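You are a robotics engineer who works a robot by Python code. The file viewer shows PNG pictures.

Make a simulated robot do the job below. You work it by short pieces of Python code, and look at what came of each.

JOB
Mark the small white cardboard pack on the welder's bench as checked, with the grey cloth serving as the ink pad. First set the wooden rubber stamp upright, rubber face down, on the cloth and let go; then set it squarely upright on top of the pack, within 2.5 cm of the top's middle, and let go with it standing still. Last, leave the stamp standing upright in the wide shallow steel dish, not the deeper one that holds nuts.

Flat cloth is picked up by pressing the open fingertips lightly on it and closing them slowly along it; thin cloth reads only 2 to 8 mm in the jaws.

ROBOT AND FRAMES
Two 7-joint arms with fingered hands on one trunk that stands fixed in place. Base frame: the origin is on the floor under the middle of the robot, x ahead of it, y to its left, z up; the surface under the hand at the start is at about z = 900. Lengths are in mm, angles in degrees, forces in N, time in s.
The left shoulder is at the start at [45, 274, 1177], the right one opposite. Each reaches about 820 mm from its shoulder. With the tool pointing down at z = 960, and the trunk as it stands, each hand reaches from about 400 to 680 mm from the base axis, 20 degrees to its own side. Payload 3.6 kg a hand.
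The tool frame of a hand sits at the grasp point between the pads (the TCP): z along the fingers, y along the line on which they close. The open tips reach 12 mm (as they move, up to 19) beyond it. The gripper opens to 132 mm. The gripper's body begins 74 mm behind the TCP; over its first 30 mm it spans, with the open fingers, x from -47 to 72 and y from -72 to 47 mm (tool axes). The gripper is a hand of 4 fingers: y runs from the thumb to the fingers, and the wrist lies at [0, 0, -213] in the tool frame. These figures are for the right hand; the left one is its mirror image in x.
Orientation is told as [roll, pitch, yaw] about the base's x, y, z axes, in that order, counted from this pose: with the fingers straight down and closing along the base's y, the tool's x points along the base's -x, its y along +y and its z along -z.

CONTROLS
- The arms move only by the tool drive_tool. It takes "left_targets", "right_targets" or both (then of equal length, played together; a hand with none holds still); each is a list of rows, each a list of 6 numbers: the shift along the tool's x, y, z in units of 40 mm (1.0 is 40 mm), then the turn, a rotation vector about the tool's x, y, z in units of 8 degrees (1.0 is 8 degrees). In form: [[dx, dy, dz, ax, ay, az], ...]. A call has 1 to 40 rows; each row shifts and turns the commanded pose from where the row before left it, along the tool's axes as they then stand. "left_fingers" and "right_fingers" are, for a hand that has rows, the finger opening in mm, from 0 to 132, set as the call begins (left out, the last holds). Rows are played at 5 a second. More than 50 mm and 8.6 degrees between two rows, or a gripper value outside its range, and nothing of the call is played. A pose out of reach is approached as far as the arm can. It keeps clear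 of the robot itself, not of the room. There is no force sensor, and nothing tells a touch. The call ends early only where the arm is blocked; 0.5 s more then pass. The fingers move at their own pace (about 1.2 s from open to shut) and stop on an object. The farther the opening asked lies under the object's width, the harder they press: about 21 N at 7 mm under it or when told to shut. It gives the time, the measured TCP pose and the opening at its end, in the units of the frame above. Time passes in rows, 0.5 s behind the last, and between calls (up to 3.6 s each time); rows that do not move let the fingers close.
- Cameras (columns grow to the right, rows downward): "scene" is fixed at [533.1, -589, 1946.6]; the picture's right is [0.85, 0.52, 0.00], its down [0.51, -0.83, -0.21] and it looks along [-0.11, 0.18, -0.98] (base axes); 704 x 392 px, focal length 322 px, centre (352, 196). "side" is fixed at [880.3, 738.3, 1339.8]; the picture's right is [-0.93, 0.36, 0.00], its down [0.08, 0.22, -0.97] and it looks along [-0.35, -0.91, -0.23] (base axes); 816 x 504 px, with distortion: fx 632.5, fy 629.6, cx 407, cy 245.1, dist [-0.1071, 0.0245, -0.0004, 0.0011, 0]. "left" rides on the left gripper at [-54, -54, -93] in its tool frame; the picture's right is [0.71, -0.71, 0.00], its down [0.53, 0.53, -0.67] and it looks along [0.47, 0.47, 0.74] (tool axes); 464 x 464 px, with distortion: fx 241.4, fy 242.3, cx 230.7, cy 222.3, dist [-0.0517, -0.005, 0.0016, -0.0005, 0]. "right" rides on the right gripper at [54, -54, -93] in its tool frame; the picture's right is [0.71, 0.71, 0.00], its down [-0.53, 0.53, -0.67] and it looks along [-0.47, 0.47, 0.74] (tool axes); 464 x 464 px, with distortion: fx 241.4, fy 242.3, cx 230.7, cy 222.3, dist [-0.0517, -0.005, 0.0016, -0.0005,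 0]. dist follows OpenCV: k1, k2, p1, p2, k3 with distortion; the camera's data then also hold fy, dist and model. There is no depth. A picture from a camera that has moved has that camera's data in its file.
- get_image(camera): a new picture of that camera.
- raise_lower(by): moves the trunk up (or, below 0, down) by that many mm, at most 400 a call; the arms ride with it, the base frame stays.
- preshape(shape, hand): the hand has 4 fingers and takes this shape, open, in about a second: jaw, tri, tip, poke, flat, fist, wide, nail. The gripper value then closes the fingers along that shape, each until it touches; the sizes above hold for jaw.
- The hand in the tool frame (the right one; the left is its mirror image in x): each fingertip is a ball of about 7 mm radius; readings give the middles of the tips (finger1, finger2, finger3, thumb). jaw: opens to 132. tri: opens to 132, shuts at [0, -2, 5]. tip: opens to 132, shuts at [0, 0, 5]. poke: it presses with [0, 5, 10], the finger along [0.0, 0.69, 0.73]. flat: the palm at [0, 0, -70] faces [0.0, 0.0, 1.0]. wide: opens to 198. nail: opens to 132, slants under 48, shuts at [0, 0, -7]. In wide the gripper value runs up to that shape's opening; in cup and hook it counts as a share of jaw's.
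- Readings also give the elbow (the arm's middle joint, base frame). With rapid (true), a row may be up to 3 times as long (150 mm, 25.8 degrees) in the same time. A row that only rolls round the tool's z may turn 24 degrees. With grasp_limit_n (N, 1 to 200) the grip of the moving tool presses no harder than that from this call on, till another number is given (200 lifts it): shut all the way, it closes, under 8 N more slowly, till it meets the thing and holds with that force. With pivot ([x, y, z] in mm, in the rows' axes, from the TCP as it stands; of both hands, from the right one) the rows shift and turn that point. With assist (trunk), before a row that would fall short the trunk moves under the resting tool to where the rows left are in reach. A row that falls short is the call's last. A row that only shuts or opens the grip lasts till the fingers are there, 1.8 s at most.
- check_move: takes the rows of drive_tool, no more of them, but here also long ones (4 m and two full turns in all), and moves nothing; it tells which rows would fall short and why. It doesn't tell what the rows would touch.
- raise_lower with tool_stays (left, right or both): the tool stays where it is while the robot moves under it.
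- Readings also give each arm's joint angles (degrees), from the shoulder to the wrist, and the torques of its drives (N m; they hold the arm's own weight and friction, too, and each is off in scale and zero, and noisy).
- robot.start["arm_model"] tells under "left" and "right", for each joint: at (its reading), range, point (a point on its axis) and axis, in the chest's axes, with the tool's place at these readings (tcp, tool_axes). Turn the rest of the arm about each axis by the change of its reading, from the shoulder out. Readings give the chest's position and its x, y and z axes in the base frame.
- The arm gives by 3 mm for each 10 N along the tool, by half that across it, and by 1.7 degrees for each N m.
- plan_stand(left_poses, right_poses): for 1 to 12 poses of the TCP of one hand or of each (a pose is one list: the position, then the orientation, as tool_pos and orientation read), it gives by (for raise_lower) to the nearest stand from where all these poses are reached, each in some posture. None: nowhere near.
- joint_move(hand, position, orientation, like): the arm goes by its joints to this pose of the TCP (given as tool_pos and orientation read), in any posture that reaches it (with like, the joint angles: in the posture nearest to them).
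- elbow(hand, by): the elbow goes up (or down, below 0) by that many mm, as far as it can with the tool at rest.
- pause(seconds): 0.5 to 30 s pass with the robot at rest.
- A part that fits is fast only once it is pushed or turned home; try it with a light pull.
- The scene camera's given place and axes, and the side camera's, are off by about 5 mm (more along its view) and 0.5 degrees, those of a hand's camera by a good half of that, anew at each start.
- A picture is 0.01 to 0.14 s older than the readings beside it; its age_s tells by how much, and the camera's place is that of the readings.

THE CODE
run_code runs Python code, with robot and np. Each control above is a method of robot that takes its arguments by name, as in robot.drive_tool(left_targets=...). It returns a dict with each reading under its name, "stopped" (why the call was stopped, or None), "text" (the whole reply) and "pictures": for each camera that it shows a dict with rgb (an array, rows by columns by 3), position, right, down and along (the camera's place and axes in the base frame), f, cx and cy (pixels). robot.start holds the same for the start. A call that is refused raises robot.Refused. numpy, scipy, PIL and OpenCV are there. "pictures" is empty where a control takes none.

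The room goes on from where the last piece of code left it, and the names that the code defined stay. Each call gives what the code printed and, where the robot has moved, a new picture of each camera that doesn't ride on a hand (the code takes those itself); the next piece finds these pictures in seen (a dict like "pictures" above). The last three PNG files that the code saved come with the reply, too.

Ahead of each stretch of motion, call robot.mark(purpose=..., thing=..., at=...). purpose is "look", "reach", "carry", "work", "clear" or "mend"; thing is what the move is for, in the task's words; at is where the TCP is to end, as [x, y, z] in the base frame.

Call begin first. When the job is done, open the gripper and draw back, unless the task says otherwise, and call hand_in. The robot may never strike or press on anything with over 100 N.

Request:
begin()

```text
The code runs in /workdir/runs/start0.
t: 0.0
left_tool_pos: [350.9, -52.7, 1210.7]
left_orientation: [0.0, -0.1, 0.2]
left_opening: 131.8
left_shape: jaw
left_fingertips: [[-73.2, -0.1, 4.5], [0.3, 72.6, 5.2], [72.8, -0.4, 5.3], [0.0, -72.2, 4.9]]
left_joint angles: [118.3, 19.7, -57.9, 75.1, -67.0, 109.0, -1.3]
left_joint torques: [12.12, 5.3, 3.86, -2.08, -0.22, 0.02, -0.05]
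left_elbow: [318.1, 214.4, 1318.3]
right_tool_pos: [286.6, -417.2, 1199.1]
right_orientation: [0.0, 0.0, 0.1]
right_opening: 131.7
right_shape: jaw
right_fingertips: [[72.1, 0.6, 4.6], [-0.3, 71.9, 5.3], [-72.1, 0.6, 5.0], [-0.5, -73.4, 5.3]]
right_joint angles: [16.4, 122.7, 15.0, 110.3, 132.2, -103.4, -59.3]
right_joint torques: [4.24, 8.5, 4.46, -2.86, -0.02, -0.07, 0.04]
right_elbow: [35.1, -538.7, 1329.2]
trunk travel left (down, up): [-425.0, 251.0]
chest position: [7.1, 0.6, 1148.2]
chest axes: [[0.9996, 0.0004, -0.0293], [-0.0004, 1.0, 0.0001], [0.0293, 0.0, 0.9996]]
at 0 s; pictures: scene, side
```

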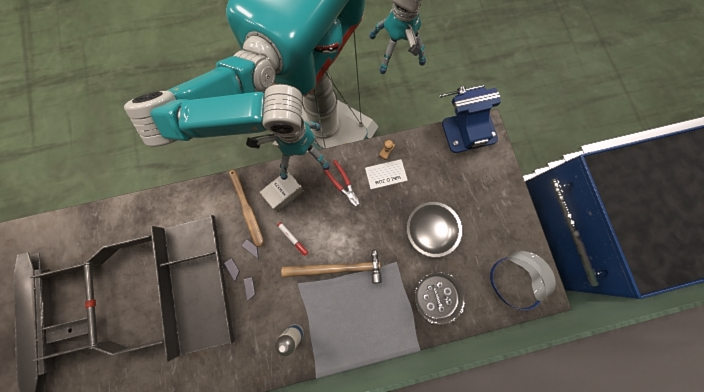

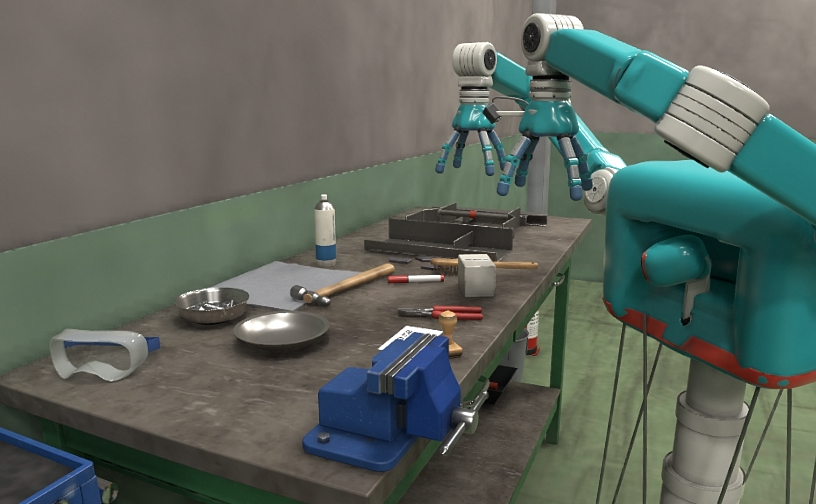

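```python
from PIL import Image
import cv2, json
S=robot.start
print(S.keys())
for k,v in S['pictures'].items():
    print(k,{a:(b if a!='rgb' else b.shape) for a,b in v.items()})
print(S['arm_model'])
def up(img,box,s,name):
    im=Image.fromarray(img).crop(box); im=im.resize((im.width*s,im.height*s),Image.BICUBIC); im.save(name)
up(S['pictures']['scene']['rgb'],(230,80,570,392),4,'a.png')
up(S['pictures']['side']['rgb'],(150,180,560,400),3,'b.png')
L=robot.get_image(camera='left');R=robot.get_image(camera='right')
print(L.keys(), L['pictures'].keys())
Image.fromarray(np.hstack([L['pictures']['left']['rgb'],R['pictures']['right']['rgb']])).resize((1856,928),Image.BICUBIC).save('c.png')
```

```text
dict_keys(['stopped', 'text', 't', 'left_tool_pos', 'left_orientation', 'left_opening', 'left_shape', 'left_fingertips', 'left_joint angles', 'left_joint torques', 'left_elbow', 'right_tool_pos', 'right_orientation', 'right_opening', 'right_shape', 'right_fingertips', 'right_joint angles', 'right_joint torques', 'right_elbow', 'trunk travel left (down, up)', 'chest position', 'chest axes', 'pictures', 'arm_model'])
scene {'position': array([ 533.1, -589. , 1946.6]), 'right': array([0.8534, 0.5212, 0.    ]), 'down': array([ 0.5091, -0.8337, -0.2141]), 'along': array([-0.1116,  0.1827, -0.9768]), 'f': 322.3, 'cx': 352.0, 'cy': 196.0, 'age_s': 0.039, 'rgb': (392, 704, 3)}
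right {'position': array([ 231.7, -471.7, 1291.8]), 'right': array([-7.086e-01,  7.056e-01,  2.000e-04]), 'down': array([0.525 , 0.527 , 0.6684]), 'along': array([ 0.4715,  0.4737, -0.7438]), 'f': 241.4, 'cx': 230.7, 'cy': 222.3, 'fy': 242.3, 'dist': array([-0.0517, -0.005 ,  0.0016, -0.0005,  0.    ]), 'model': 'radial', 'age_s': 0.049, 'rgb': (464, 464, 3)}
left {'position': array([ 403.5, -106.7, 1302.6]), 'right': array([-0.7062, -0.708 ,  0.0018]), 'down': array([-0.5259,  0.5263,  0.6682]), 'along': array([-0.474 ,  0.4709, -0.7441]), 'f': 241.4, 'cx': 230.7, 'cy': 222.3, 'fy': 242.3, 'dist': array([-0.0517, -0.005 ,  0.0016, -0.0005,  0.    ]), 'model': 'radial', 'age_s': 0.02, 'rgb': (464, 464, 3)}
side {'position': array([ 880.3,  738.3, 1339.8]), 'right': array([-0.9325,  0.3611,  0.    ]), 'down': array([ 0.0844,  0.218 , -0.9723]), 'along': array([-0.3511, -0.9067, -0.2337]), 'f': 632.5, 'cx': 407.0, 'cy': 245.1, 'fy': 629.6, 'dist': array([-0.1071,  0.0245, -0.0004,  0.0011,  0.    ]), 'model': 'radial', 'age_s': 0.033, 'rgb': (504, 816, 3)}
{'left': {'at': [118.32, 19.66, -57.88, 75.14, -67.02, 108.99, -1.3], 'range': [[-66.0, 170.0], [-23.0, 147.0], [-147.0, 147.0], [2.0, 144.0], [-164.0, 164.0], [-115.0, 115.0], [-172.0, 172.0]], 'point': [[19.2, 214.6, 1.5], [36.9, 273.9, 29.8], [119.2, 264.7, 73.4], [304.8, 215.4, 181.5], [332.4, 132.6, 223.0], [334.8, -52.6, 286.9], [336.5, -52.6, 231.9]], 'axis': [[0.0002, -0.9554, -0.2955], [-0.4749, -0.2601, 0.8407], [-0.8792, 0.0988, -0.4661], [0.4225, -0.2905, -0.8585], [-0.0127, 0.9453, -0.326], [0.9993, 0.0235, 0.0291], [-0.0292, 0.0001, 0.9996]], 'slides': [False, False, False, False, False, False, False], 'tcp': [341.1, -52.6, 74.1], 'tool_axes': [[-0.9996, -0.0008, -0.0292], [-0.0008, 1.0, -0.0001], [0.0292,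 -0.0001, -0.9996]]}, 'right': {'at': [16.41, 122.71, 14.98, 110.32, 132.18, -103.37, -59.32], 'range': [[-66.0, 170.0], [-23.0, 147.0], [-147.0, 147.0], [2.0, 144.0], [-164.0, 164.0], [-115.0, 115.0], [-172.0, 172.0]], 'point': [[19.2, -214.5, 1.5], [24.9, -282.3, 2.3], [17.8, -361.4, 51.9], [26.1, -539.5, 181.3], [109.1, -514.5, 224.1], [271.5, -417.2, 274.2], [273.1, -417.2, 219.3]], 'axis': [[-0.0002, -0.9553, 0.2956], [-0.9591, -0.0835, -0.2706], [-0.076, -0.8446, 0.53], [-0.5114, 0.4893, 0.7064], [0.8291, 0.4972, 0.2558], [0.5109, -0.8595, 0.0147], [0.0293, 0.0003, -0.9996]], 'slides': [False, False, False, False, False, False, False], 'tcp': [277.7, -417.1, 61.4], 'tool_axes': [[-0.9996, -0.0011, -0.0293], [-0.0011, 1.0, 0.0003], [0.0293, 0.0003, -0.9996]]}}
dict_keys(['stopped', 'text', 'taken', 'pictures']) dict_keys(['left'])
at 0 s; pictures: a.png, b.png, c.png
```

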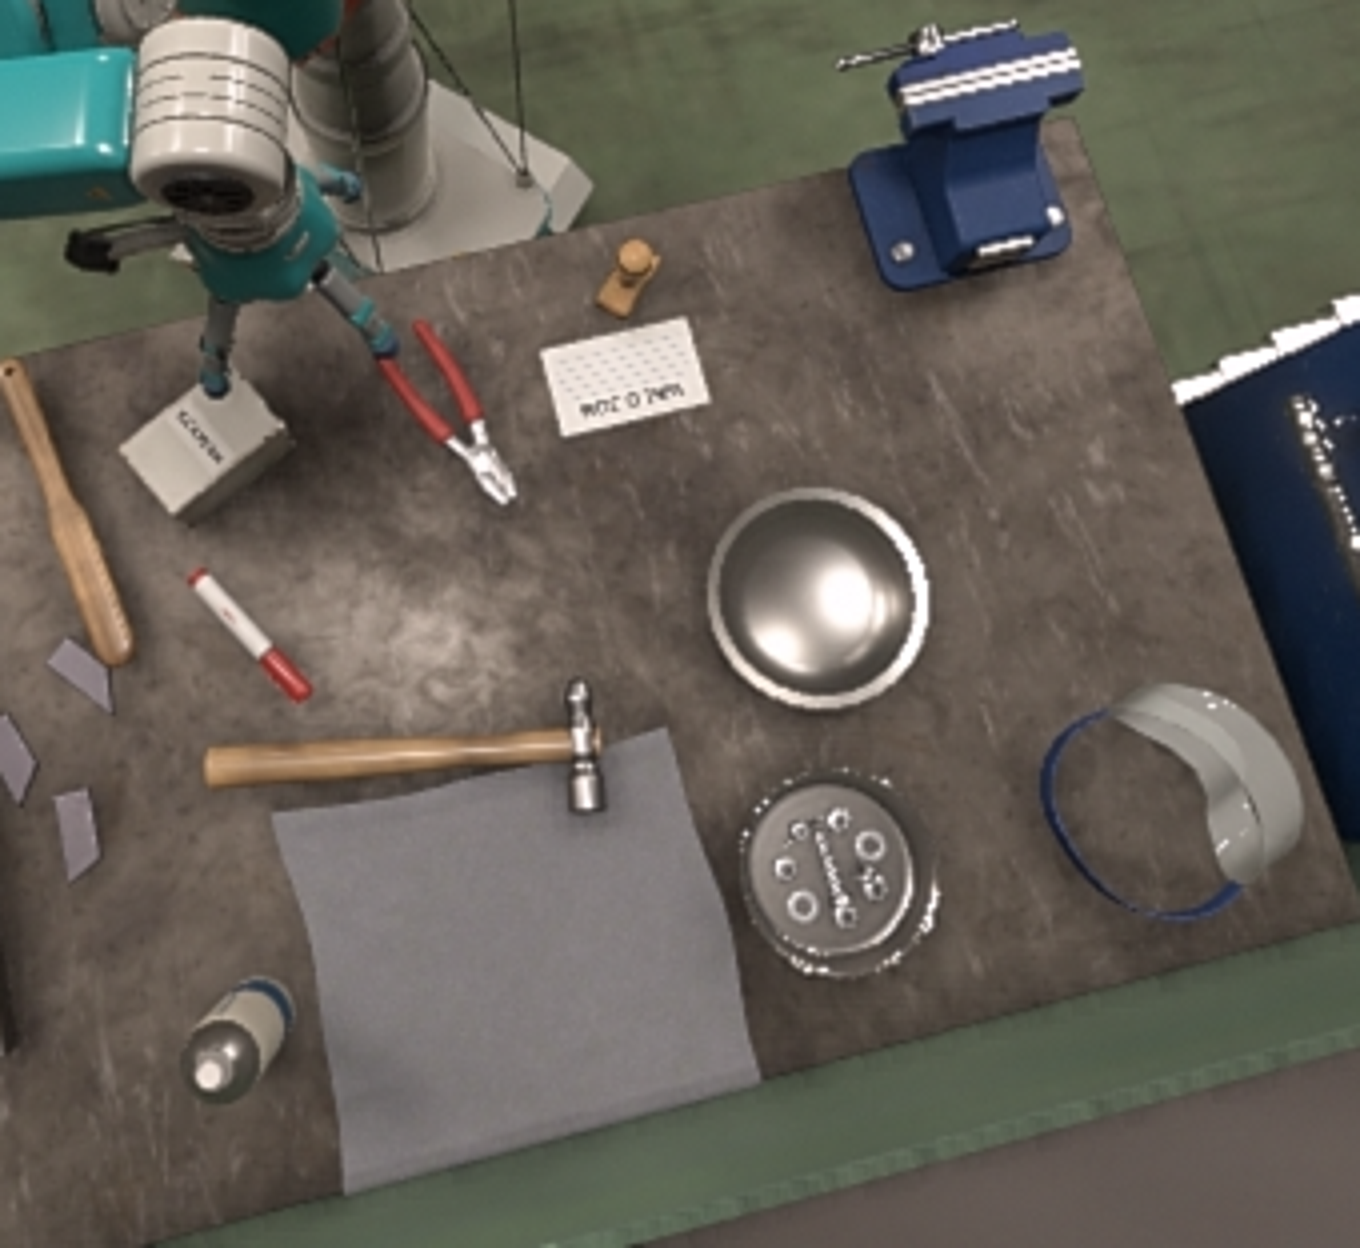

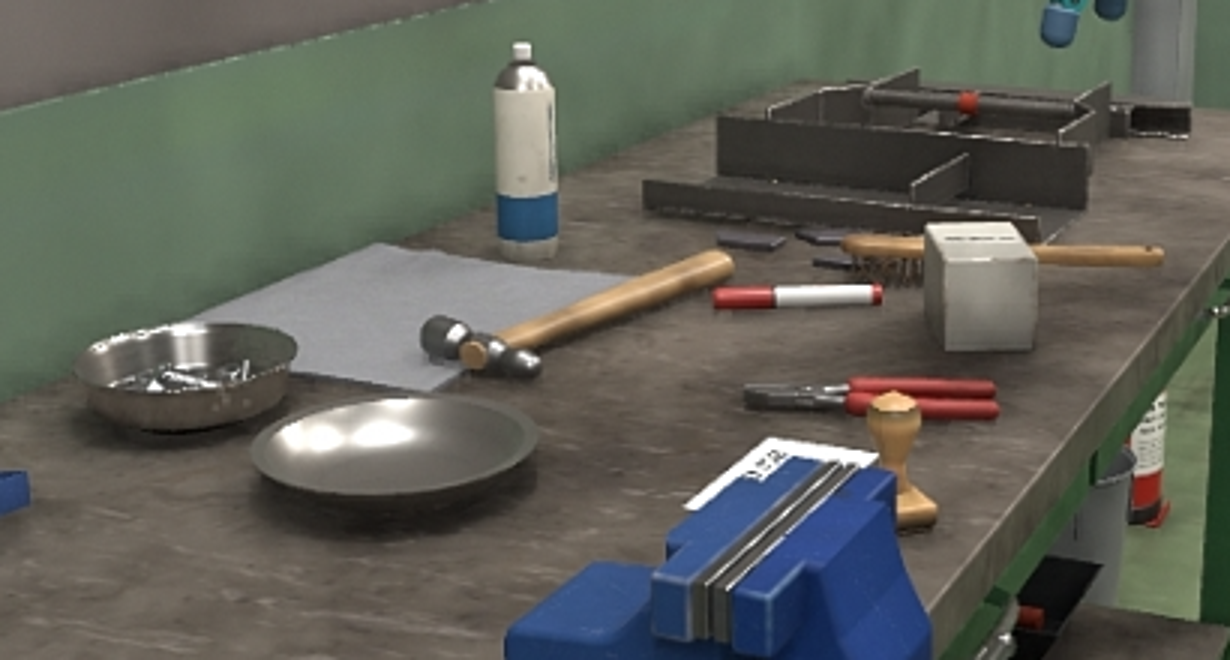

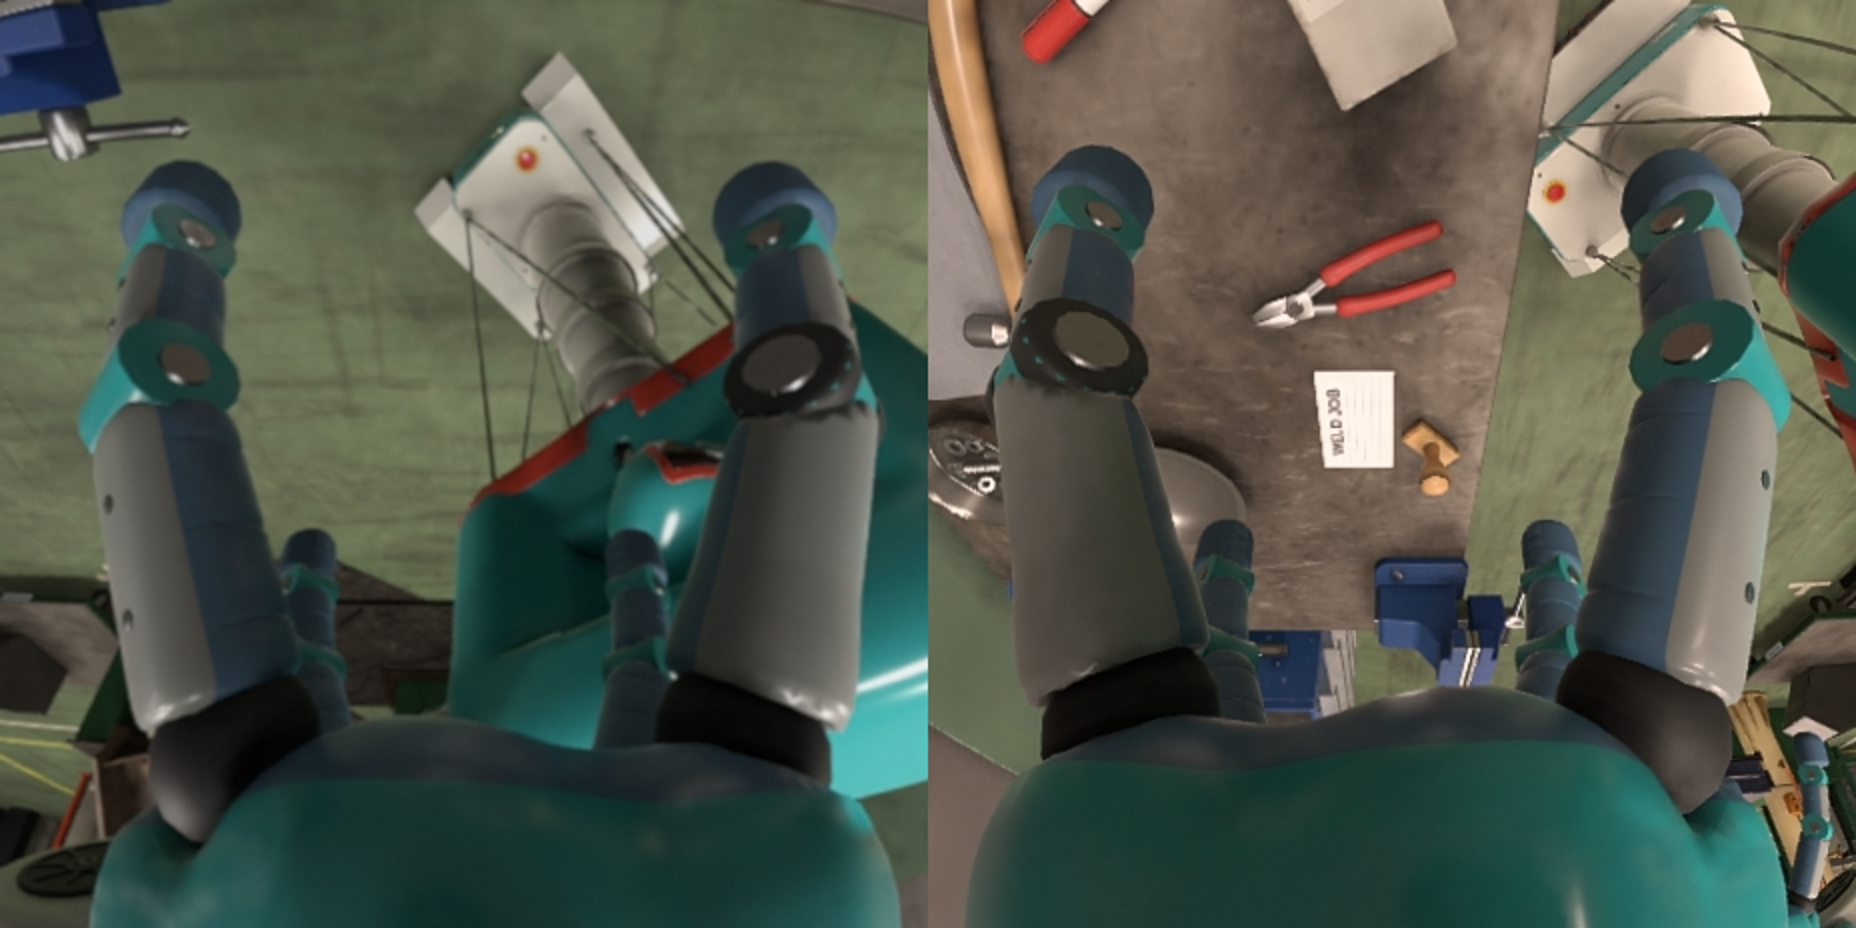

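```python
from scipy.spatial.transform import Rotation as Rot
def Kd(c):
    K=np.array([[c['f'],0,c['cx']],[0,c.get('fy',c['f']),c['cy']],[0,0,1.]]); d=np.array(c.get('dist',np.zeros(5)),float); return K,d
def Rc(c): return np.array([c['right'],c['down'],c['along']],float)
def ray(c,u,v):
    K,d=Kd(c); p=cv2.undistortPointsIter(np.array([[[u,v]]],float),K,d,None,None,(cv2.TERM_CRITERIA_COUNT,50,0))[0,0]
    r=Rc(c).T@np.array([p[0],p[1],1]); return np.array(c['position'],float), r/np.linalg.norm(r)
def onz(c,u,v,z):
    o,r=ray(c,u,v); return o+r*(z-o[2])/r[2]
def proj(c,P):
    K,d=Kd(c); P=np.atleast_2d(np.array(P,float)); q=(P-np.array(c['position']))@Rc(c).T
    return cv2.projectPoints(q,np.zeros(3),np.zeros(3),K,d)[0][:,0]
def tri(*obs):
    A=np.zeros((3,3));b=np.zeros(3);rs=[]
    for c,u,v in obs:
        o,r=ray(c,u,v);M=np.eye(3)-np.outer(r,r);A+=M;b+=M@o;rs.append((o,M))
    p=np.linalg.solve(A,b); return p.round(1),[round(float(np.linalg.norm(M@(p-o))),1) for o,M in rs]
from PIL import ImageDraw
def zoom(c,box,s,step=10,pts=None):
    x0,y0,x1,y1=box
    im=Image.fromarray(c['rgb']).crop(box); im=im.resize((im.width*s,im.height*s),Image.BICUBIC)
    d=ImageDraw.Draw(im)
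    for x in range((x0//step+1)*step,x1,step):
        X=(x-x0+.5)*s; d.line([X,0,X,8],fill='yellow'); d.text((X+2,8),str(x),fill='yellow')
    for y in range((y0//step+1)*step,y1,step):
        Y=(y-y0+.5)*s; d.line([0,Y,8,Y],fill='yellow'); d.text((10,Y-5),str(y),fill='yellow')
    if pts is not None:
        for u,v in pts:
            X=(u-x0+.5)*s;Y=(v-y0+.5)*s; d.ellipse([X-2,Y-2,X+2,Y+2],fill='lime')
    return im
def cat(ims,name):
    W=sum(i.width for i in ims);H=max(i.height for i in ims);o=Image.new('RGB',(W,H));x=0
    for i in ims:o.paste(i,(x,0));x+=i.width
    o.save(name)
sc0=S['pictures']['scene'];sd0=S['pictures']['side'];r0=R['pictures']['right']
cat([zoom(sc0,(365,130,415,195),10),zoom(sd0,(425,300,475,365),10),zoom(r0,(225,195,275,260),10)],'a.png')
cat([zoom(sc0,(250,160,315,220),10),zoom(sd0,(445,245,510,305),10),zoom(r0,(175,0,275,65),6)],'b.png')
cat([zoom(sc0,(400,195,470,265),10),zoom(sd0,(225,300,340,365),8)],'c.png')
```

```text
at 0 s; pictures: a.png, b.png, c.png
```

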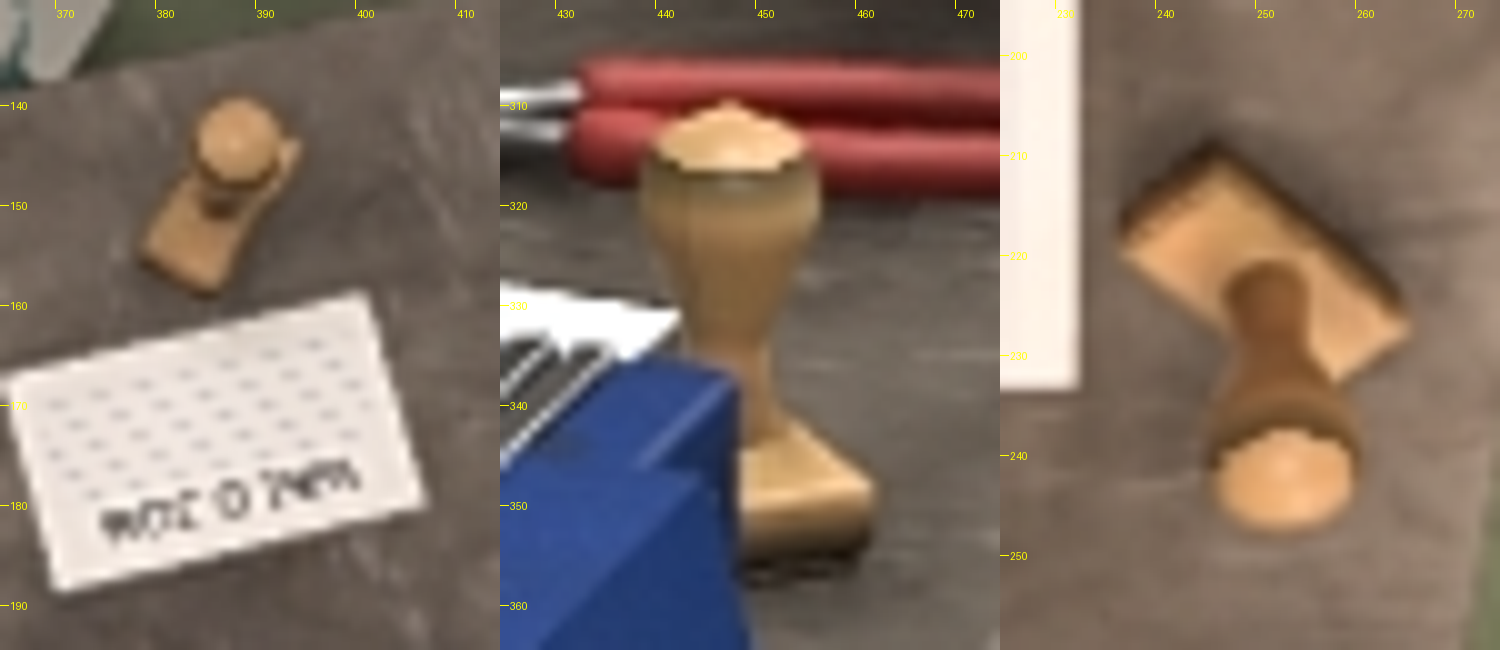

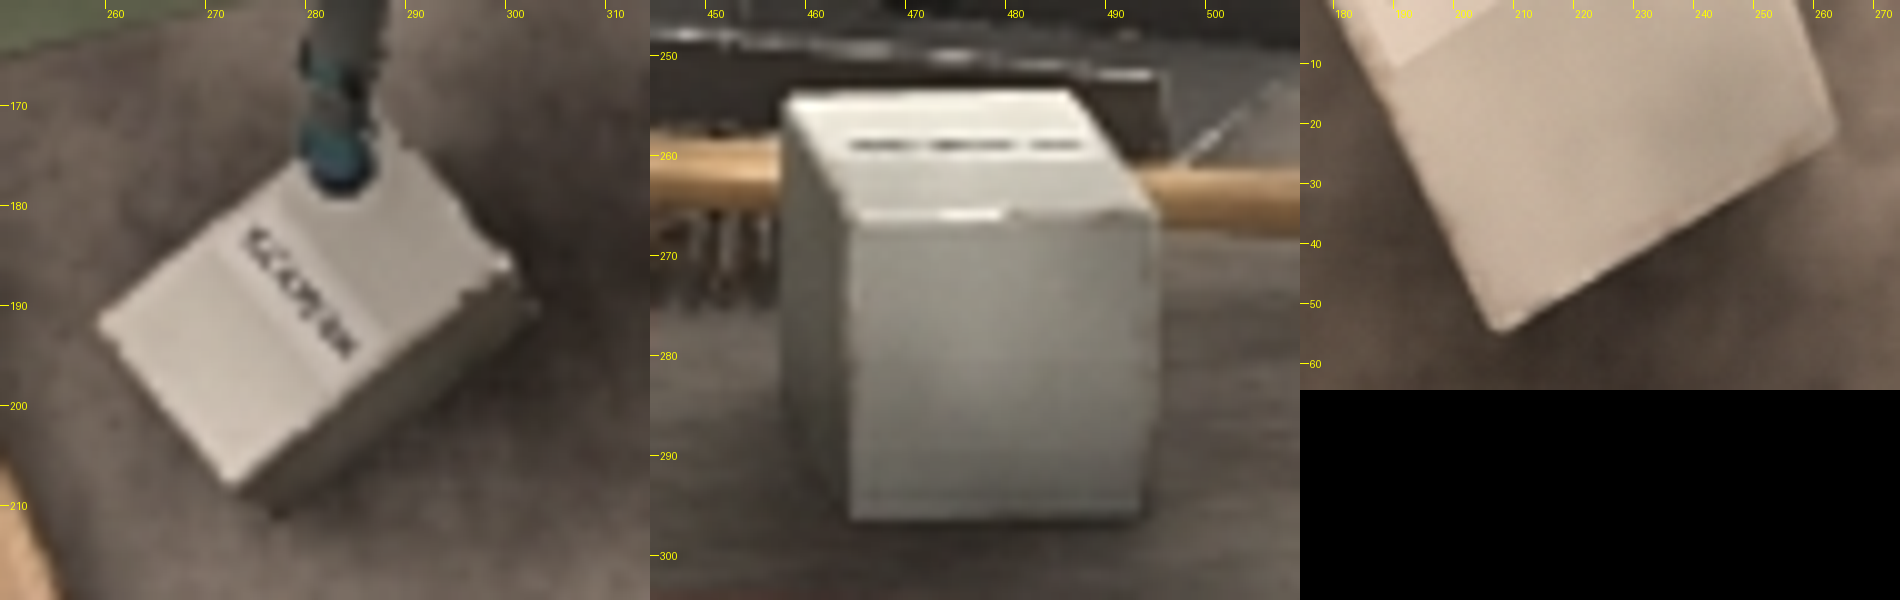

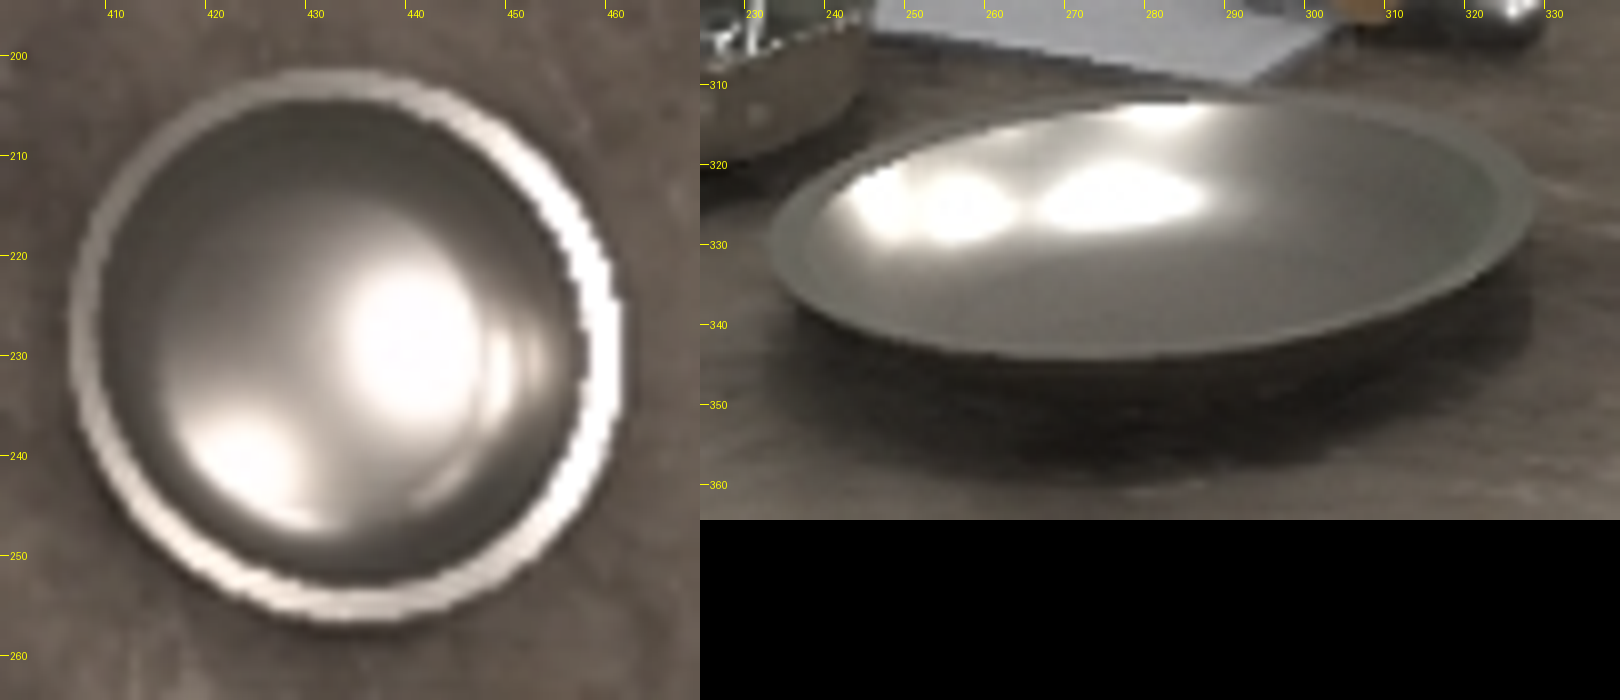

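```python
print('stamp top',tri((sc0,388.3,143.2),(sd0,447.5,313.5),(r0,252.8,242.5)))
print(' ',tri((sc0,388.3,143.2),(r0,252.8,242.5)),tri((sd0,447.5,313.5),(r0,252.8,242.5)),tri((sc0,388.3,143.2),(sd0,447.5,313.5)))
# paper corners
print('paper',tri((sc0,401,158.5),(sd0,442.8,330.5),(r0,232.5,233.2)))
for z in (900,):
  for n,(u,v) in dict(a=(401,158.5),b=(407.5,180),c=(370,188.7),d=(364.5,166.7)).items(): print(n,onz(sc0,u,v,z).round(1))
  for u,v in [(232.5,233.2),(198,233.2),(193,185.5),(232.5,185.5)]: print(onz(r0,u,v,z).round(1))
  print(onz(sd0,442.8,330.5,z))
print('pack')
print(tri((sc0,259,191.5),(sd0,486.5,253.5)),tri((sc0,272.5,208),(sd0,458,254)),tri((sc0,301,186),(sd0,464.5,266.5),(r0,207.5,55)),tri((sd0,495.5,266),(r0,264,21.5)))
print('pack bottom',tri((sc0,303.5,190.3),(sd0,464.5,296.5)),onz(sd0,464.5,296.5,900),onz(sd0,493.5,296.3,900))
print('dish',tri((sc0,434,229),(sd0,281,327.5)))
print('stamp base')
for u,v in [(236.5,219.5),(246,211),(265.3,227.3),(257.5,233.5)]: print(onz(r0,u,v,916).round(1))
for u,v in [(378.5,154),(385.7,158),(394.5,144)]: print(onz(sc0,u,v,916).round(1))
print('cloth',[onz(sc0,230+u/4,80+v/4,902).round() for u,v in [(273,815),(665,728),(760,1080),(345,1192)]])
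print('hammer',[onz(sc0,230+u/4,80+v/4,915).round() for u,v in [(207,768),(580,680),(587,812),(600,742)]])
print('can',tri((sc0,230+210/4,80+1075/4),(sd0,150+522/3,180+45/3)))
print('nuts dish',tri((sc0,230+838/4,80+872/4),(sd0,150+186/3,180+358/3)))
print('vice',tri((sc0,230+900/4,80+92/4),(sd0,150+830/3,180+462/3)),tri((sc0,230+1080/4,80+60/4),(sd0,150+715/3,180+585/3)))
```

```text
stamp top (array([ 437.7, -200.2,  971.4]), [7.3, 4.6, 3.4])
  (array([ 433.7, -205.3,  981.9]), [3.7, 3.7]) (array([ 442.5, -199.1,  969.7]), [0.1, 0.1]) (array([ 436. , -199.5,  970.1]), [5.8, 5.8])
paper (array([ 472.7, -208.8,  935.6]), [16.8, 24.2, 11.8])
a [ 487.9 -194.3  900. ]
b [ 544. -249.  900.]
c [ 451.8 -340.6  900. ]
d [ 396.7 -284.3  900. ]
[ 500.6 -195.8  900. ]
[ 556.2 -251.2  900. ]
[ 464.5 -340.6  900. ]
[ 410.7 -286.9  900. ]
[ 408.51806915 -291.29533479  900.        ]
pack
(array([ 173.8, -547.4,  971.7]), [6.1, 6.1]) (array([ 238.7, -568.3,  971.2]), [6.0, 6.0]) (array([ 274.6, -464.1,  970.9]), [5.5, 4.6, 1.1]) (array([ 211.6, -443.8,  969.2]), [1.5, 1.5])
pack bottom (array([ 271.4, -463.4,  901. ]), [6.1, 6.1]) [ 277.77850282 -463.71640539  900.        ] [ 216.98288388 -441.28808258  900.        ]
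dish (array([ 699.6, -354.2,  923. ]), [4.9, 4.9])
stamp base
[ 455.9 -229.4  916. ]
[ 426.7 -232.2  916. ]
[ 427.7 -170.1  916. ]
[ 451.5 -167.8  916. ]
[ 416. -226.  916.]
[ 443.9 -225.6  916. ]
[ 444.3 -166.9  916. ]
cloth [array([ 417., -721.,  902.]), array([ 645., -504.,  902.]), array([ 835., -691.,  902.]), array([ 610., -918.,  902.])]
hammer [array([ 355., -717.,  915.]), array([ 568., -507.,  915.]), array([ 624., -591.,  915.]), array([ 606., -540.,  915.])]
can (array([ 492.8, -849.5, 1084.5]), [3.2, 3.2])
nuts dish (array([ 809.6, -531. ,  934.6]), [3.9, 3.9])
vice (array([ 556.3,    1.6, 1023.9]), [9.6, 9.6]) (array([ 656.7,  104.1, 1023.2]), [1.1, 1.1])
at 0 s; pictures: none, as the robot has not moved
```

```python
R0=np.diag([-1.,1,-1])
def Rm(o): return Rot.from_euler('xyz',o,degrees=True).as_matrix()@R0
def ori(Rm_): return Rot.from_matrix(Rm_@R0).as_euler('xyz',degrees=True)
P={'stamp':[442,-199,965],'cloth':[590,-670,967],'pack':[227,-506,1036],'dish':[705,-354,970]}
for yaw in (0,-45,45):
    for k,p in P.items():
        r=robot.plan_stand(right_poses=[p+[0,0,yaw]]); print(yaw,k,r['text'])
    r=robot.plan_stand(right_poses=[p+[0,0,yaw] for p in P.values()]); print('all',r)
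```

```text
0 stamp by: 0.0
0 cloth by: None
0 pack by: 0.0
0 dish by: None
all {'stopped': None, 'text': 'by: None', 'by': None, 'pictures': {}}
-45 stamp by: 0.0
-45 cloth by: None
-45 pack by: 0.0
-45 dish by: None
all {'stopped': None, 'text': 'by: None', 'by': None, 'pictures': {}}
45 stamp by: 0.0
45 cloth by: None
45 pack by: 0.0
45 dish by: None
all {'stopped': None, 'text': 'by: None', 'by': None, 'pictures': {}}
at 0 s; pictures: scene, side
```

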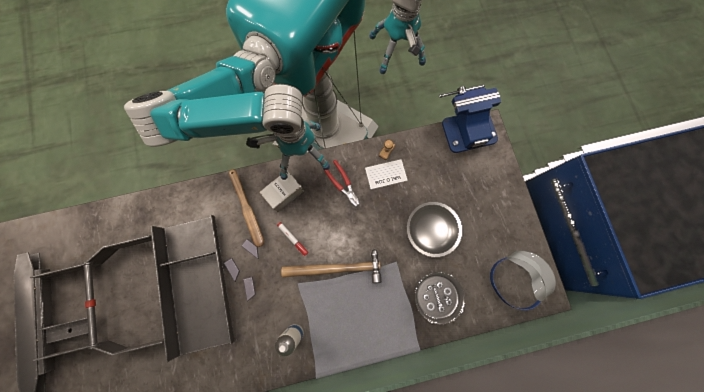

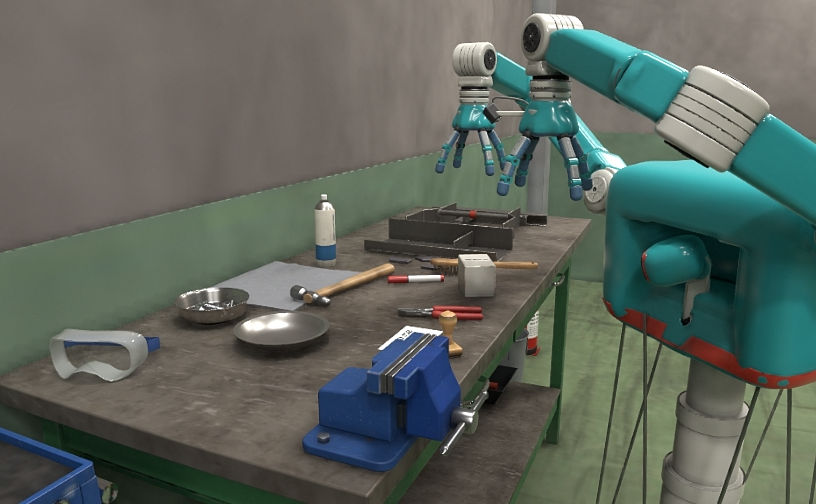

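```python
def Rt(head,tilt,spin):
    # fingers lean by tilt toward heading 'head'; spin about the tool's axis
    return Rot.from_euler('z',head,degrees=True).as_matrix()@Rot.from_euler('y',-tilt,degrees=True).as_matrix()@Rot.from_euler('z',spin,degrees=True).as_matrix()@R0
print(Rt(0,20,0)[:,2])
sh=np.array([45,-274,1177.])
for k,p in P.items():
    head=np.degrees(np.arctan2(p[1]-sh[1],p[0]-sh[0]))
    for tilt in (10,15,20,25,30,35):
        M=Rt(head,tilt,0); w=np.array(p)-213*M[:,2]
        r=robot.plan_stand(right_poses=[p+list(ori(M))]); print(k,round(head),tilt,round(np.linalg.norm(w-sh)),r['text'])
```

```text
[ 0.34202014  0.         -0.93969262]
stamp 11 10 367 by: 0.0
stamp 11 15 349 by: 0.0
stamp 11 20 331 by: 0.0
stamp 11 25 315 by: 0.0
stamp 11 30 299 by: 0.0
stamp 11 35 284 by: 0.0
cloth -36 10 637 by: None
cloth -36 15 619 by: None
cloth -36 20 601 by: None
cloth -36 25 584 by: None
cloth -36 30 568 by: None
cloth -36 35 553 by: 0.0
pack -52 10 267 by: 0.0
pack -52 15 248 by: 0.0
pack -52 20 230 by: 0.0
pack -52 25 211 by: -100.0
pack -52 30 193 by: -100.0
pack -52 35 176 by: -200.0
dish -7 10 628 by: None
dish -7 15 610 by: None
dish -7 20 592 by: None
dish -7 25 575 by: None
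dish -7 30 559 by: 0.0
dish -7 35 544 by: 0.0
at 0 s; pictures: scene, side
```

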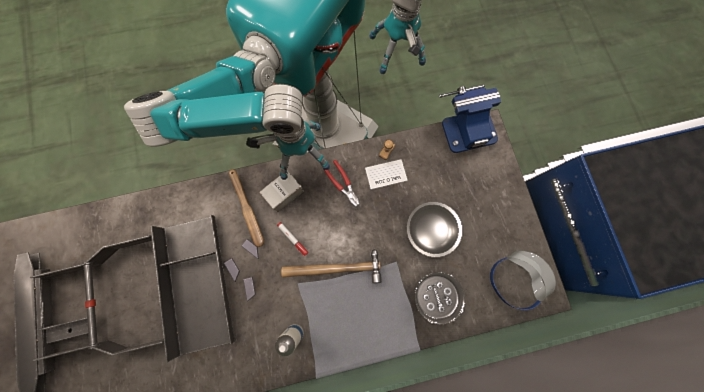

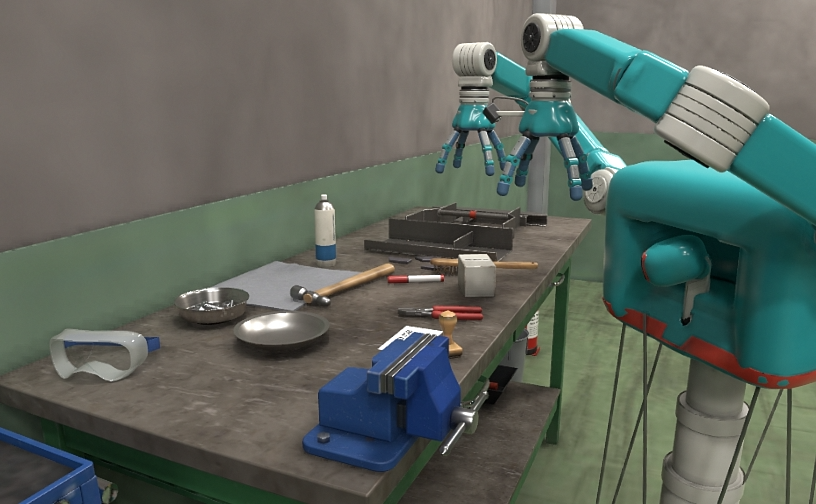

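```python
def rows_between(poses,start):
    p,M=start; out=[]
    for q,N in poses:
        d=M.T@(np.array(q,float)-p)/40; a=Rot.from_matrix(M.T@N).as_rotvec(degrees=True)/8
        out.append([float(x) for x in np.r_[d,a]]); p,M=np.array(q,float),N
    return out
cmd=(np.array(S['right_tool_pos'],float),Rm(S['right_orientation']))
KZ=4.
def pose(knob,head,tilt=35,spin=-45,back=0,upz=0):
    M=Rt(head,tilt,spin); return (np.array(knob,float)-M[:,2]*(KZ+back)+np.array([0,0,upz]),M)
for spin in (-45,45):
  for tilt in (35,38):
    h0=22
    seq=[pose([442,-199,960.5],h0,tilt,spin,back=90),pose([442,-199,960.5],h0,tilt,spin),pose([442,-199,960.5],h0,tilt,spin,upz=70),
     pose([570,-680,963],-38,tilt,spin,upz=70),pose([570,-680,963],-38,tilt,spin),pose([570,-680,963],-38,tilt,spin,upz=70),
     pose([227,-506,1031],h0-19,tilt,spin,upz=40),pose([227,-506,1031],h0-19,tilt,spin),pose([227,-506,1031],h0-19,tilt,spin,upz=40),
     pose([705,-354,964],-7,tilt,spin,upz=60),pose([705,-354,964],-7,tilt,spin),pose([705,-354,964],-7,tilt,spin,back=100,upz=30)]
    r=robot.check_move(right_targets=rows_between(seq,cmd)); print(spin,tilt,r['text'])
print(r.keys())
```

```text
-45 35 right hand would fall short: row 2, 4, 5, 6, 10, 11, 12 (row 2: joint 1, 2 at its end (1 is at the shoulder); short by 5.0 mm and 0.0 degrees; another posture of the arm reaches the last pose; with assist the robot looks for a place from which the rows are in reach)
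right fingertips at the last pose, as now bent (base frame): [[613.0, -292.0, 1048.0], [696.0, -302.0, 1106.0], [684.0, -403.0, 1106.0], [600.0, -393.0, 1047.0]]
-45 38 right hand would fall short: row 5, 6, 10, 11, 12 (row 5: joint 1, 2 at its end (1 is at the shoulder); short by 47.0 mm and 0.0 degrees; another posture of the arm reaches the last pose; with assist the robot looks for a place from which the rows are in reach)
right fingertips at the last pose, as now bent (base frame): [[611.0, -291.0, 1042.0], [690.0, -301.0, 1105.0], [678.0, -402.0, 1105.0], [598.0, -393.0, 1042.0]]
45 35 right hand would fall short: row 2, 4, 5, 6, 10, 11, 12 (row 2: joint 1, 2 at its end (1 is at the shoulder); short by 5.0 mm and 0.0 degrees; another posture of the arm reaches the last pose; with assist the robot looks for a place from which the rows are in reach)
right fingertips at the last pose, as now bent (base frame): [[601.0, -393.0, 1048.0], [613.0, -292.0, 1048.0], [696.0, -302.0, 1106.0], [684.0, -404.0, 1106.0]]
45 38 right hand would fall short: row 5, 6, 10, 11, 12 (row 5: joint 1, 2 at its end (1 is at the shoulder); short by 53.0 mm and 0.0 degrees; another posture of the arm reaches the last pose; with assist the robot looks for a place from which the rows are in reach)
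right fingertips at the last pose, as now bent (base frame): [[598.0, -392.0, 1042.0], [611.0, -291.0, 1042.0], [690.0, -301.0, 1105.0], [678.0, -403.0, 1105.0]]
dict_keys(['stopped', 'text', 'right hand would fall short', 'right fingertips at the last pose, as now bent (base frame)', 'pictures'])
at 0 s; pictures: scene, side
```

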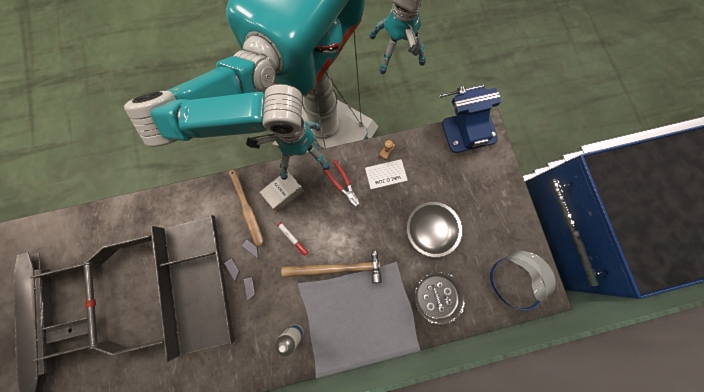

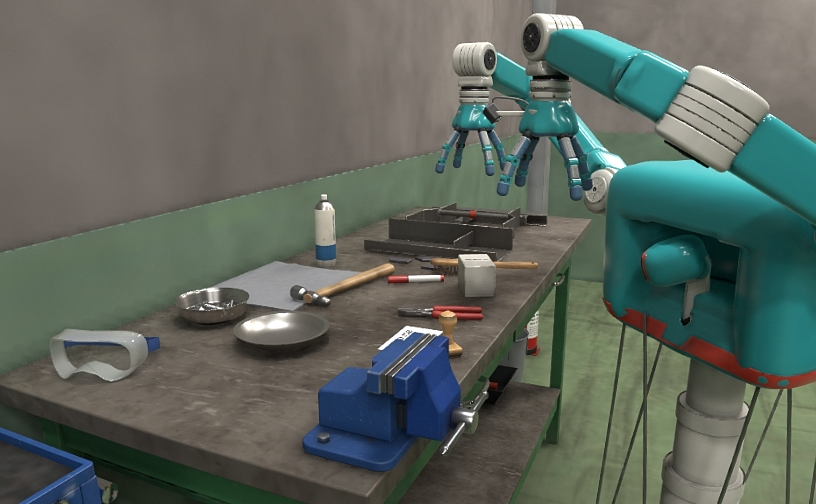

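```python
am=S['arm_model']['right']
q0=np.array(am['at']);rng=np.array(am['range']);pts=np.array(am['point']);axs=np.array(am['axis']);axs/=np.linalg.norm(axs,axis=1)[:,None]
Cp=np.array(S['chest position']);CR=np.array(S['chest axes']).T
def fk(q,dz=0,full=False):
    Rr=np.eye(3);t=np.zeros(3);J=[];A=[]
    for i in range(7):
        J.append(Rr@pts[i]+t);A.append(Rr@axs[i])
        Ri=Rot.from_rotvec(axs[i]*np.radians(q[i]-q0[i])).as_matrix()
        t=t+Rr@(pts[i]-Ri@pts[i]);Rr=Rr@Ri
    p=CR@(Rr@np.array(am['tcp'])+t)+Cp+[0,0,dz]; M=CR@Rr@np.array(am['tool_axes']).T
    if full: return p,M,np.array(J)@CR.T+Cp+[0,0,dz],np.array(A)@CR.T
    return p,M
print(fk(q0,full=True))
def ik(T,qi,dz=0,n=60):
    q=np.array(qi,float)
    for it in range(n):
        p,M,J,A=fk(q,dz,True)
        e=np.r_[T[0]-p,200*Rot.from_matrix(T[1]@M.T).as_rotvec()]
        if np.linalg.norm(e)<.2: break
        Jac=np.vstack([np.cross(A,p-J).T,200*A.T])
        dq=np.degrees(Jac.T@np.linalg.solve(Jac@Jac.T+100*np.eye(6),e))
        dq*=min(1,20/np.abs(dq).max())
        q=np.clip(q+dq,rng[:,0],rng[:,1])
    return q,np.linalg.norm(e)
rs=np.random.RandomState(0)
def sols(T,n=60,dz=0):
    o=[]
    for i in range(n):
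        q,e=ik(T,rs.uniform(rng[:,0],rng[:,1]),dz)
        if e<.5:o.append(q)
    return o
for nm,T in dict(stamp=pose([442,-199,960.5],22),cloth=pose([570,-680,963],-38),pack=pose([227,-506,1031],3),dish=pose([705,-354,964],-7)).items():
    o=sols(T); print(nm,len(o))
    for q in sorted(o,key=lambda q:(q[5]>0,q[2]))[::2]: print('  ',q.round(),fk(q,full=True)[2][3].round())
```

```text
(array([ 286.65478, -416.38892, 1201.39712]), array([[-1.00005821e+00, -1.49077000e-03, -1.20000000e-07],
       [-1.49984000e-03,  9.99999560e-01,  3.11720000e-04],
       [-1.10000000e-07,  4.32110000e-04, -1.00005862e+00]]), array([[  26.42207, -213.89232, 1149.11539],
       [  32.17035, -281.69004, 1149.74128],
       [  26.55811, -360.79288, 1199.52156],
       [  38.71745, -538.88956, 1328.6088 ],
       [ 122.92829, -513.85636, 1368.96228],
       [ 286.69234, -416.4914 , 1414.29365],
       [ 286.68313, -416.49076, 1359.36873]]), array([[ 8.84337953e-03, -9.55310832e-01,  2.95395415e-01],
       [-9.66577991e-01, -8.38807286e-02, -2.42390067e-01],
       [-6.01020039e-02, -8.44619775e-01,  5.31923648e-01],
       [-4.90707034e-01,  4.89108790e-01,  7.21170075e-01],
       [ 8.36044234e-01,  4.97519628e-01,  2.31449182e-01],
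       [ 5.11476505e-01, -8.59306317e-01, -3.61204488e-04],
       [-1.19996476e-07,  3.11710845e-04, -1.00002925e+00]]))
stamp 21
   [ 113.   69. -120.  135.   49.  -43.   42.] [ 252. -472. 1302.]
   [ 74.  72. -73. 135.  55. -65.  22.] [ 244. -520. 1180.]
   [ 60.  68. -57. 135.  55. -74.  15.] [ 240. -522. 1129.]
   [ 45.  56. -37. 134.  52. -87.   5.] [ 232. -504. 1047.]
   [ 42.  53. -33. 134.  50. -91.   2.] [ 230. -495. 1026.]
   [  30.   23.  -11.  133.   33. -114.  -24.] [ 210. -382.  911.]
   [  30.   21.  -10.  133.   32. -115.  -26.] [ 209. -374.  907.]
   [  49.   60.  -42.  134. -127.   83. -172.] [ 235. -512. 1071.]
   [  49.   60.  -42.  134. -127.   83. -172.] [ 235. -512. 1071.]
   [  35.   41.  -22.  134. -135.  102.  172.] [ 222. -456.  969.]
   [  34.   39.  -21.  133. -136.  103.  170.] [ 221. -449.  962.]
cloth 31
   [ 104.   76. -142.   65.  111.  -30.   -3.] [ 225. -515. 1264.]
   [  98.   80. -129.   65.  101.  -35.   -1.] [ 214. -528. 1249.]
   [  85.   83. -105.   65.   89.  -43.    1.] [ 201. -543. 1223.]
   [ 53.  79. -50.  65.  68. -60.  -4.] [ 186. -558. 1151.]
   [ 46.  75. -35.  65.  60. -65.  -7.] [ 187. -556. 1125.]
   [ 43.  72. -25.  64.  55. -69.  -9.] [ 189. -552. 1106.]
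   [ 41.  67. -15.  64.  48. -74. -13.] [ 194. -544. 1085.]
   [ 39.  57.   3.  64.  34. -80. -21.] [ 209. -522. 1049.]
   [ 42.  47.  19.  64.  17. -85. -32.] [ 234. -489. 1023.]
   [ 48.  36.  38.  65.  -2. -87. -45.] [ 267. -445. 1012.]
   [ 67.  22.  75.  65. -38. -78. -70.] [ 329. -365. 1060.]
   [ 106.   39.  147.   64. -106.  -32.  -87.] [ 329. -380. 1257.]
   [  42.   46.   21.   64. -164.   86.  147.] [ 236. -486. 1021.]
   [ 60.  25.  63.  65. 153.  83. 117.] [ 312. -386. 1036.]
   [ 77.  21.  92.  65. 127.  70. 101.] [ 346. -345. 1103.]
   [ 92.  25. 117.  65. 107.  54.  93.] [ 353. -342. 1176.]
pack 20
   [ -15.   46.   70.  142.   86. -115.  -38.] [ -44. -522.  959.]
   [ -15.   46.   70.  142.   86. -115.  -38.] [ -44. -522.  959.]
   [ -15.   46.   70.  142.   86. -115.  -38.] [ -44. -522.  959.]
   [-45.  55.  72. 141.  91. -85. -38.] [-146. -534. 1063.]
   [-15.  46.  70. 142. -94. 115. 142.] [ -44. -522.  959.]
   [100.  30. 101. 143.  95. 115. -18.] [ 343. -354. 1236.]
   [100.  30. 101. 143.  95. 115. -18.] [ 343. -354. 1236.]
   [100.  30. 101. 143.  95. 115. -18.] [ 343. -354. 1237.]
   [100.  30. 101. 143.  95. 115. -18.] [ 343. -354. 1237.]
   [170.  51. 110. 142.  78.  40. -13.] [  91. -390. 1471.]
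dish 25
   [ 111.   42. -147.   64.  132.  -23.  -14.] [ 328. -359. 1281.]
   [  95.   53. -107.   64.   90.  -42.   -0.] [ 318. -423. 1225.]
   [ 83.  54. -82.  65.  75. -54.  -2.] [ 313. -441. 1179.]
   [ 68.  48. -48.  64.  55. -68. -10.] [ 311. -437. 1110.]
   [ 67.   1.  46.  64. -25. -83. -61.] [ 330. -242. 1035.]
   [ 109.   45. -140.   64.  -59.   27.  172.] [ 326. -374. 1273.]
   [  67.   47.  -46.   64. -127.   69.  169.] [ 311. -435. 1105.]
   [  58.   32.  -14.   63. -151.   81.  155.] [ 314. -390. 1043.]
   [ 63.   5.  36.  64. 164.  85. 125.] [ 327. -265. 1024.]
   [ 69.  -1.  51.  64. 152.  82. 117.] [ 332. -232. 1042.]
   [ 94.  -7. 105.  64. 116.  61.  96.] [ 343. -175. 1146.]
   [100.  -5. 117.  64. 108.  55.  93.] [ 344. -176. 1173.]
   [110.   3. 141.  64.  90.  42.  91.] [ 345. -195. 1227.]
at 0 s; pictures: none, as the robot has not moved
```

```python
from scipy.optimize import minimize
def margin(q): return np.minimum(q-rng[:,0],rng[:,1]-q)
def best(T,dz=0,n=25):
    o=[]
    for i in range(n):
        qi=np.array([rs.uniform(-40,110),rs.uniform(20,85),rs.uniform(-90,70),120,rs.uniform(0,110),-70,0])
        q,e=ik(T,qi,dz,40)
        if e<.5 and q[5]<0 and q[1]<92 and q[0]<130:o.append(q)
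    if not o: return None
    return max(o,key=lambda q:margin(q)[[0,1,2,4,5,6]].min())
for dz in (0,100):
  for h in (-120,-90,-60,-30,0,20,40,60,80):
    q=best(pose([227,-506,1031],h,33),dz)
    print(dz,h,None if q is None else (q.round(),fk(q,dz,True)[2][3].round()))
```

```text
0 -120 (array([  55.,   -3.,   50.,  136.,  -95., -115.,  -35.]), array([ 294., -243.,  972.]))
0 -90 None
0 -60 None
0 -30 None
0 0 (array([-42.,  56.,  71., 142.,  89., -90., -32.]), array([-133., -540., 1057.]))
0 20 (array([-40.,  57.,  70., 134.,  99., -91., -57.]), array([-125., -543., 1052.]))
0 40 (array([-38.,  60.,  67., 125., 108., -95., -78.]), array([-109., -554., 1063.]))
0 60 (array([-40.,  67.,  62., 116., 116., -97., -99.]), array([ -92., -569., 1093.]))
0 80 (array([ -41.,   76.,   57.,  109.,  123., -100., -119.]), array([ -68., -582., 1129.]))
100 -120 (array([   8.,   92.,  -15.,  135.,   77., -114.,  121.]), array([  71., -592., 1254.]))
100 -90 None
100 -60 None
100 -30 None
100 0 (array([-43.,  44.,  51., 143.,  71., -81., -42.]), array([-160., -495., 1106.]))
100 20 (array([-38.,  43.,  54., 134.,  83., -87., -67.]), array([-141., -498., 1090.]))
100 40 (array([-37.,  50.,  52., 125.,  94., -89., -88.]), array([-128., -521., 1111.]))
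100 60 (array([ -39.,   59.,   47.,  117.,  104.,  -90., -108.]), array([-108., -550., 1150.]))
100 80 (array([ -40.,   71.,   41.,  109.,  113.,  -90., -128.]), array([ -79., -575., 1200.]))
at 0 s; pictures: none, as the robot has not moved
```

```python
TILT=34
for t in (28,30,32,34):
    q,e=ik(pose([708,-354,964],-7,t),[68,48,-48,64,55,-68,-10]); print(t,q.round(),round(e,1))
H0=45
Tpre=pose([442,-199,960.5],H0,TILT,back=95)
o=[q for q in sols(Tpre,60) if q[5]<0]
for q in sorted(o,key=lambda q:q[0]): print(q.round(),fk(q,full=True)[2][3].round())
```

```text
28 [ 73.  43. -49.  52.  60. -73. -18.] 0.1
30 [ 71.  45. -49.  56.  59. -72. -16.] 0.1
32 [ 70.  46. -49.  59.  57. -70. -14.] 0.0
34 [ 69.  47. -49.  61.  56. -69. -12.] 0.0
[-38. 133.  43. 128. 110. -31. -35.] [ 130. -511. 1332.]
[-32. 136.  35. 129. 115. -27. -38.] [ 128. -498. 1348.]
[-30. 137.  32. 129. 117. -25. -40.] [ 128. -493. 1354.]
[  37.   48.   -2.  134.   76. -105.  -29.] [ 218. -493. 1007.]
[  37.   39.    3.  134.   72. -115.  -32.] [ 231. -455.  977.]
[  37.   39.    3.  134.   72. -115.  -32.] [ 231. -455.  977.]
[ 40.  66. -13. 134.  83. -86. -26.] [ 193. -544. 1081.]
[ 50.  82. -31. 134.  88. -69. -24.] [ 172. -565. 1160.]
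[ 94.  93. -85. 136.  93. -47. -25.] [ 152. -555. 1263.]
[ 142.   85. -142.  135.   99.  -28.  -28.] [ 146. -514. 1351.]
at 0 s; pictures: none, as the robot has not moved
```

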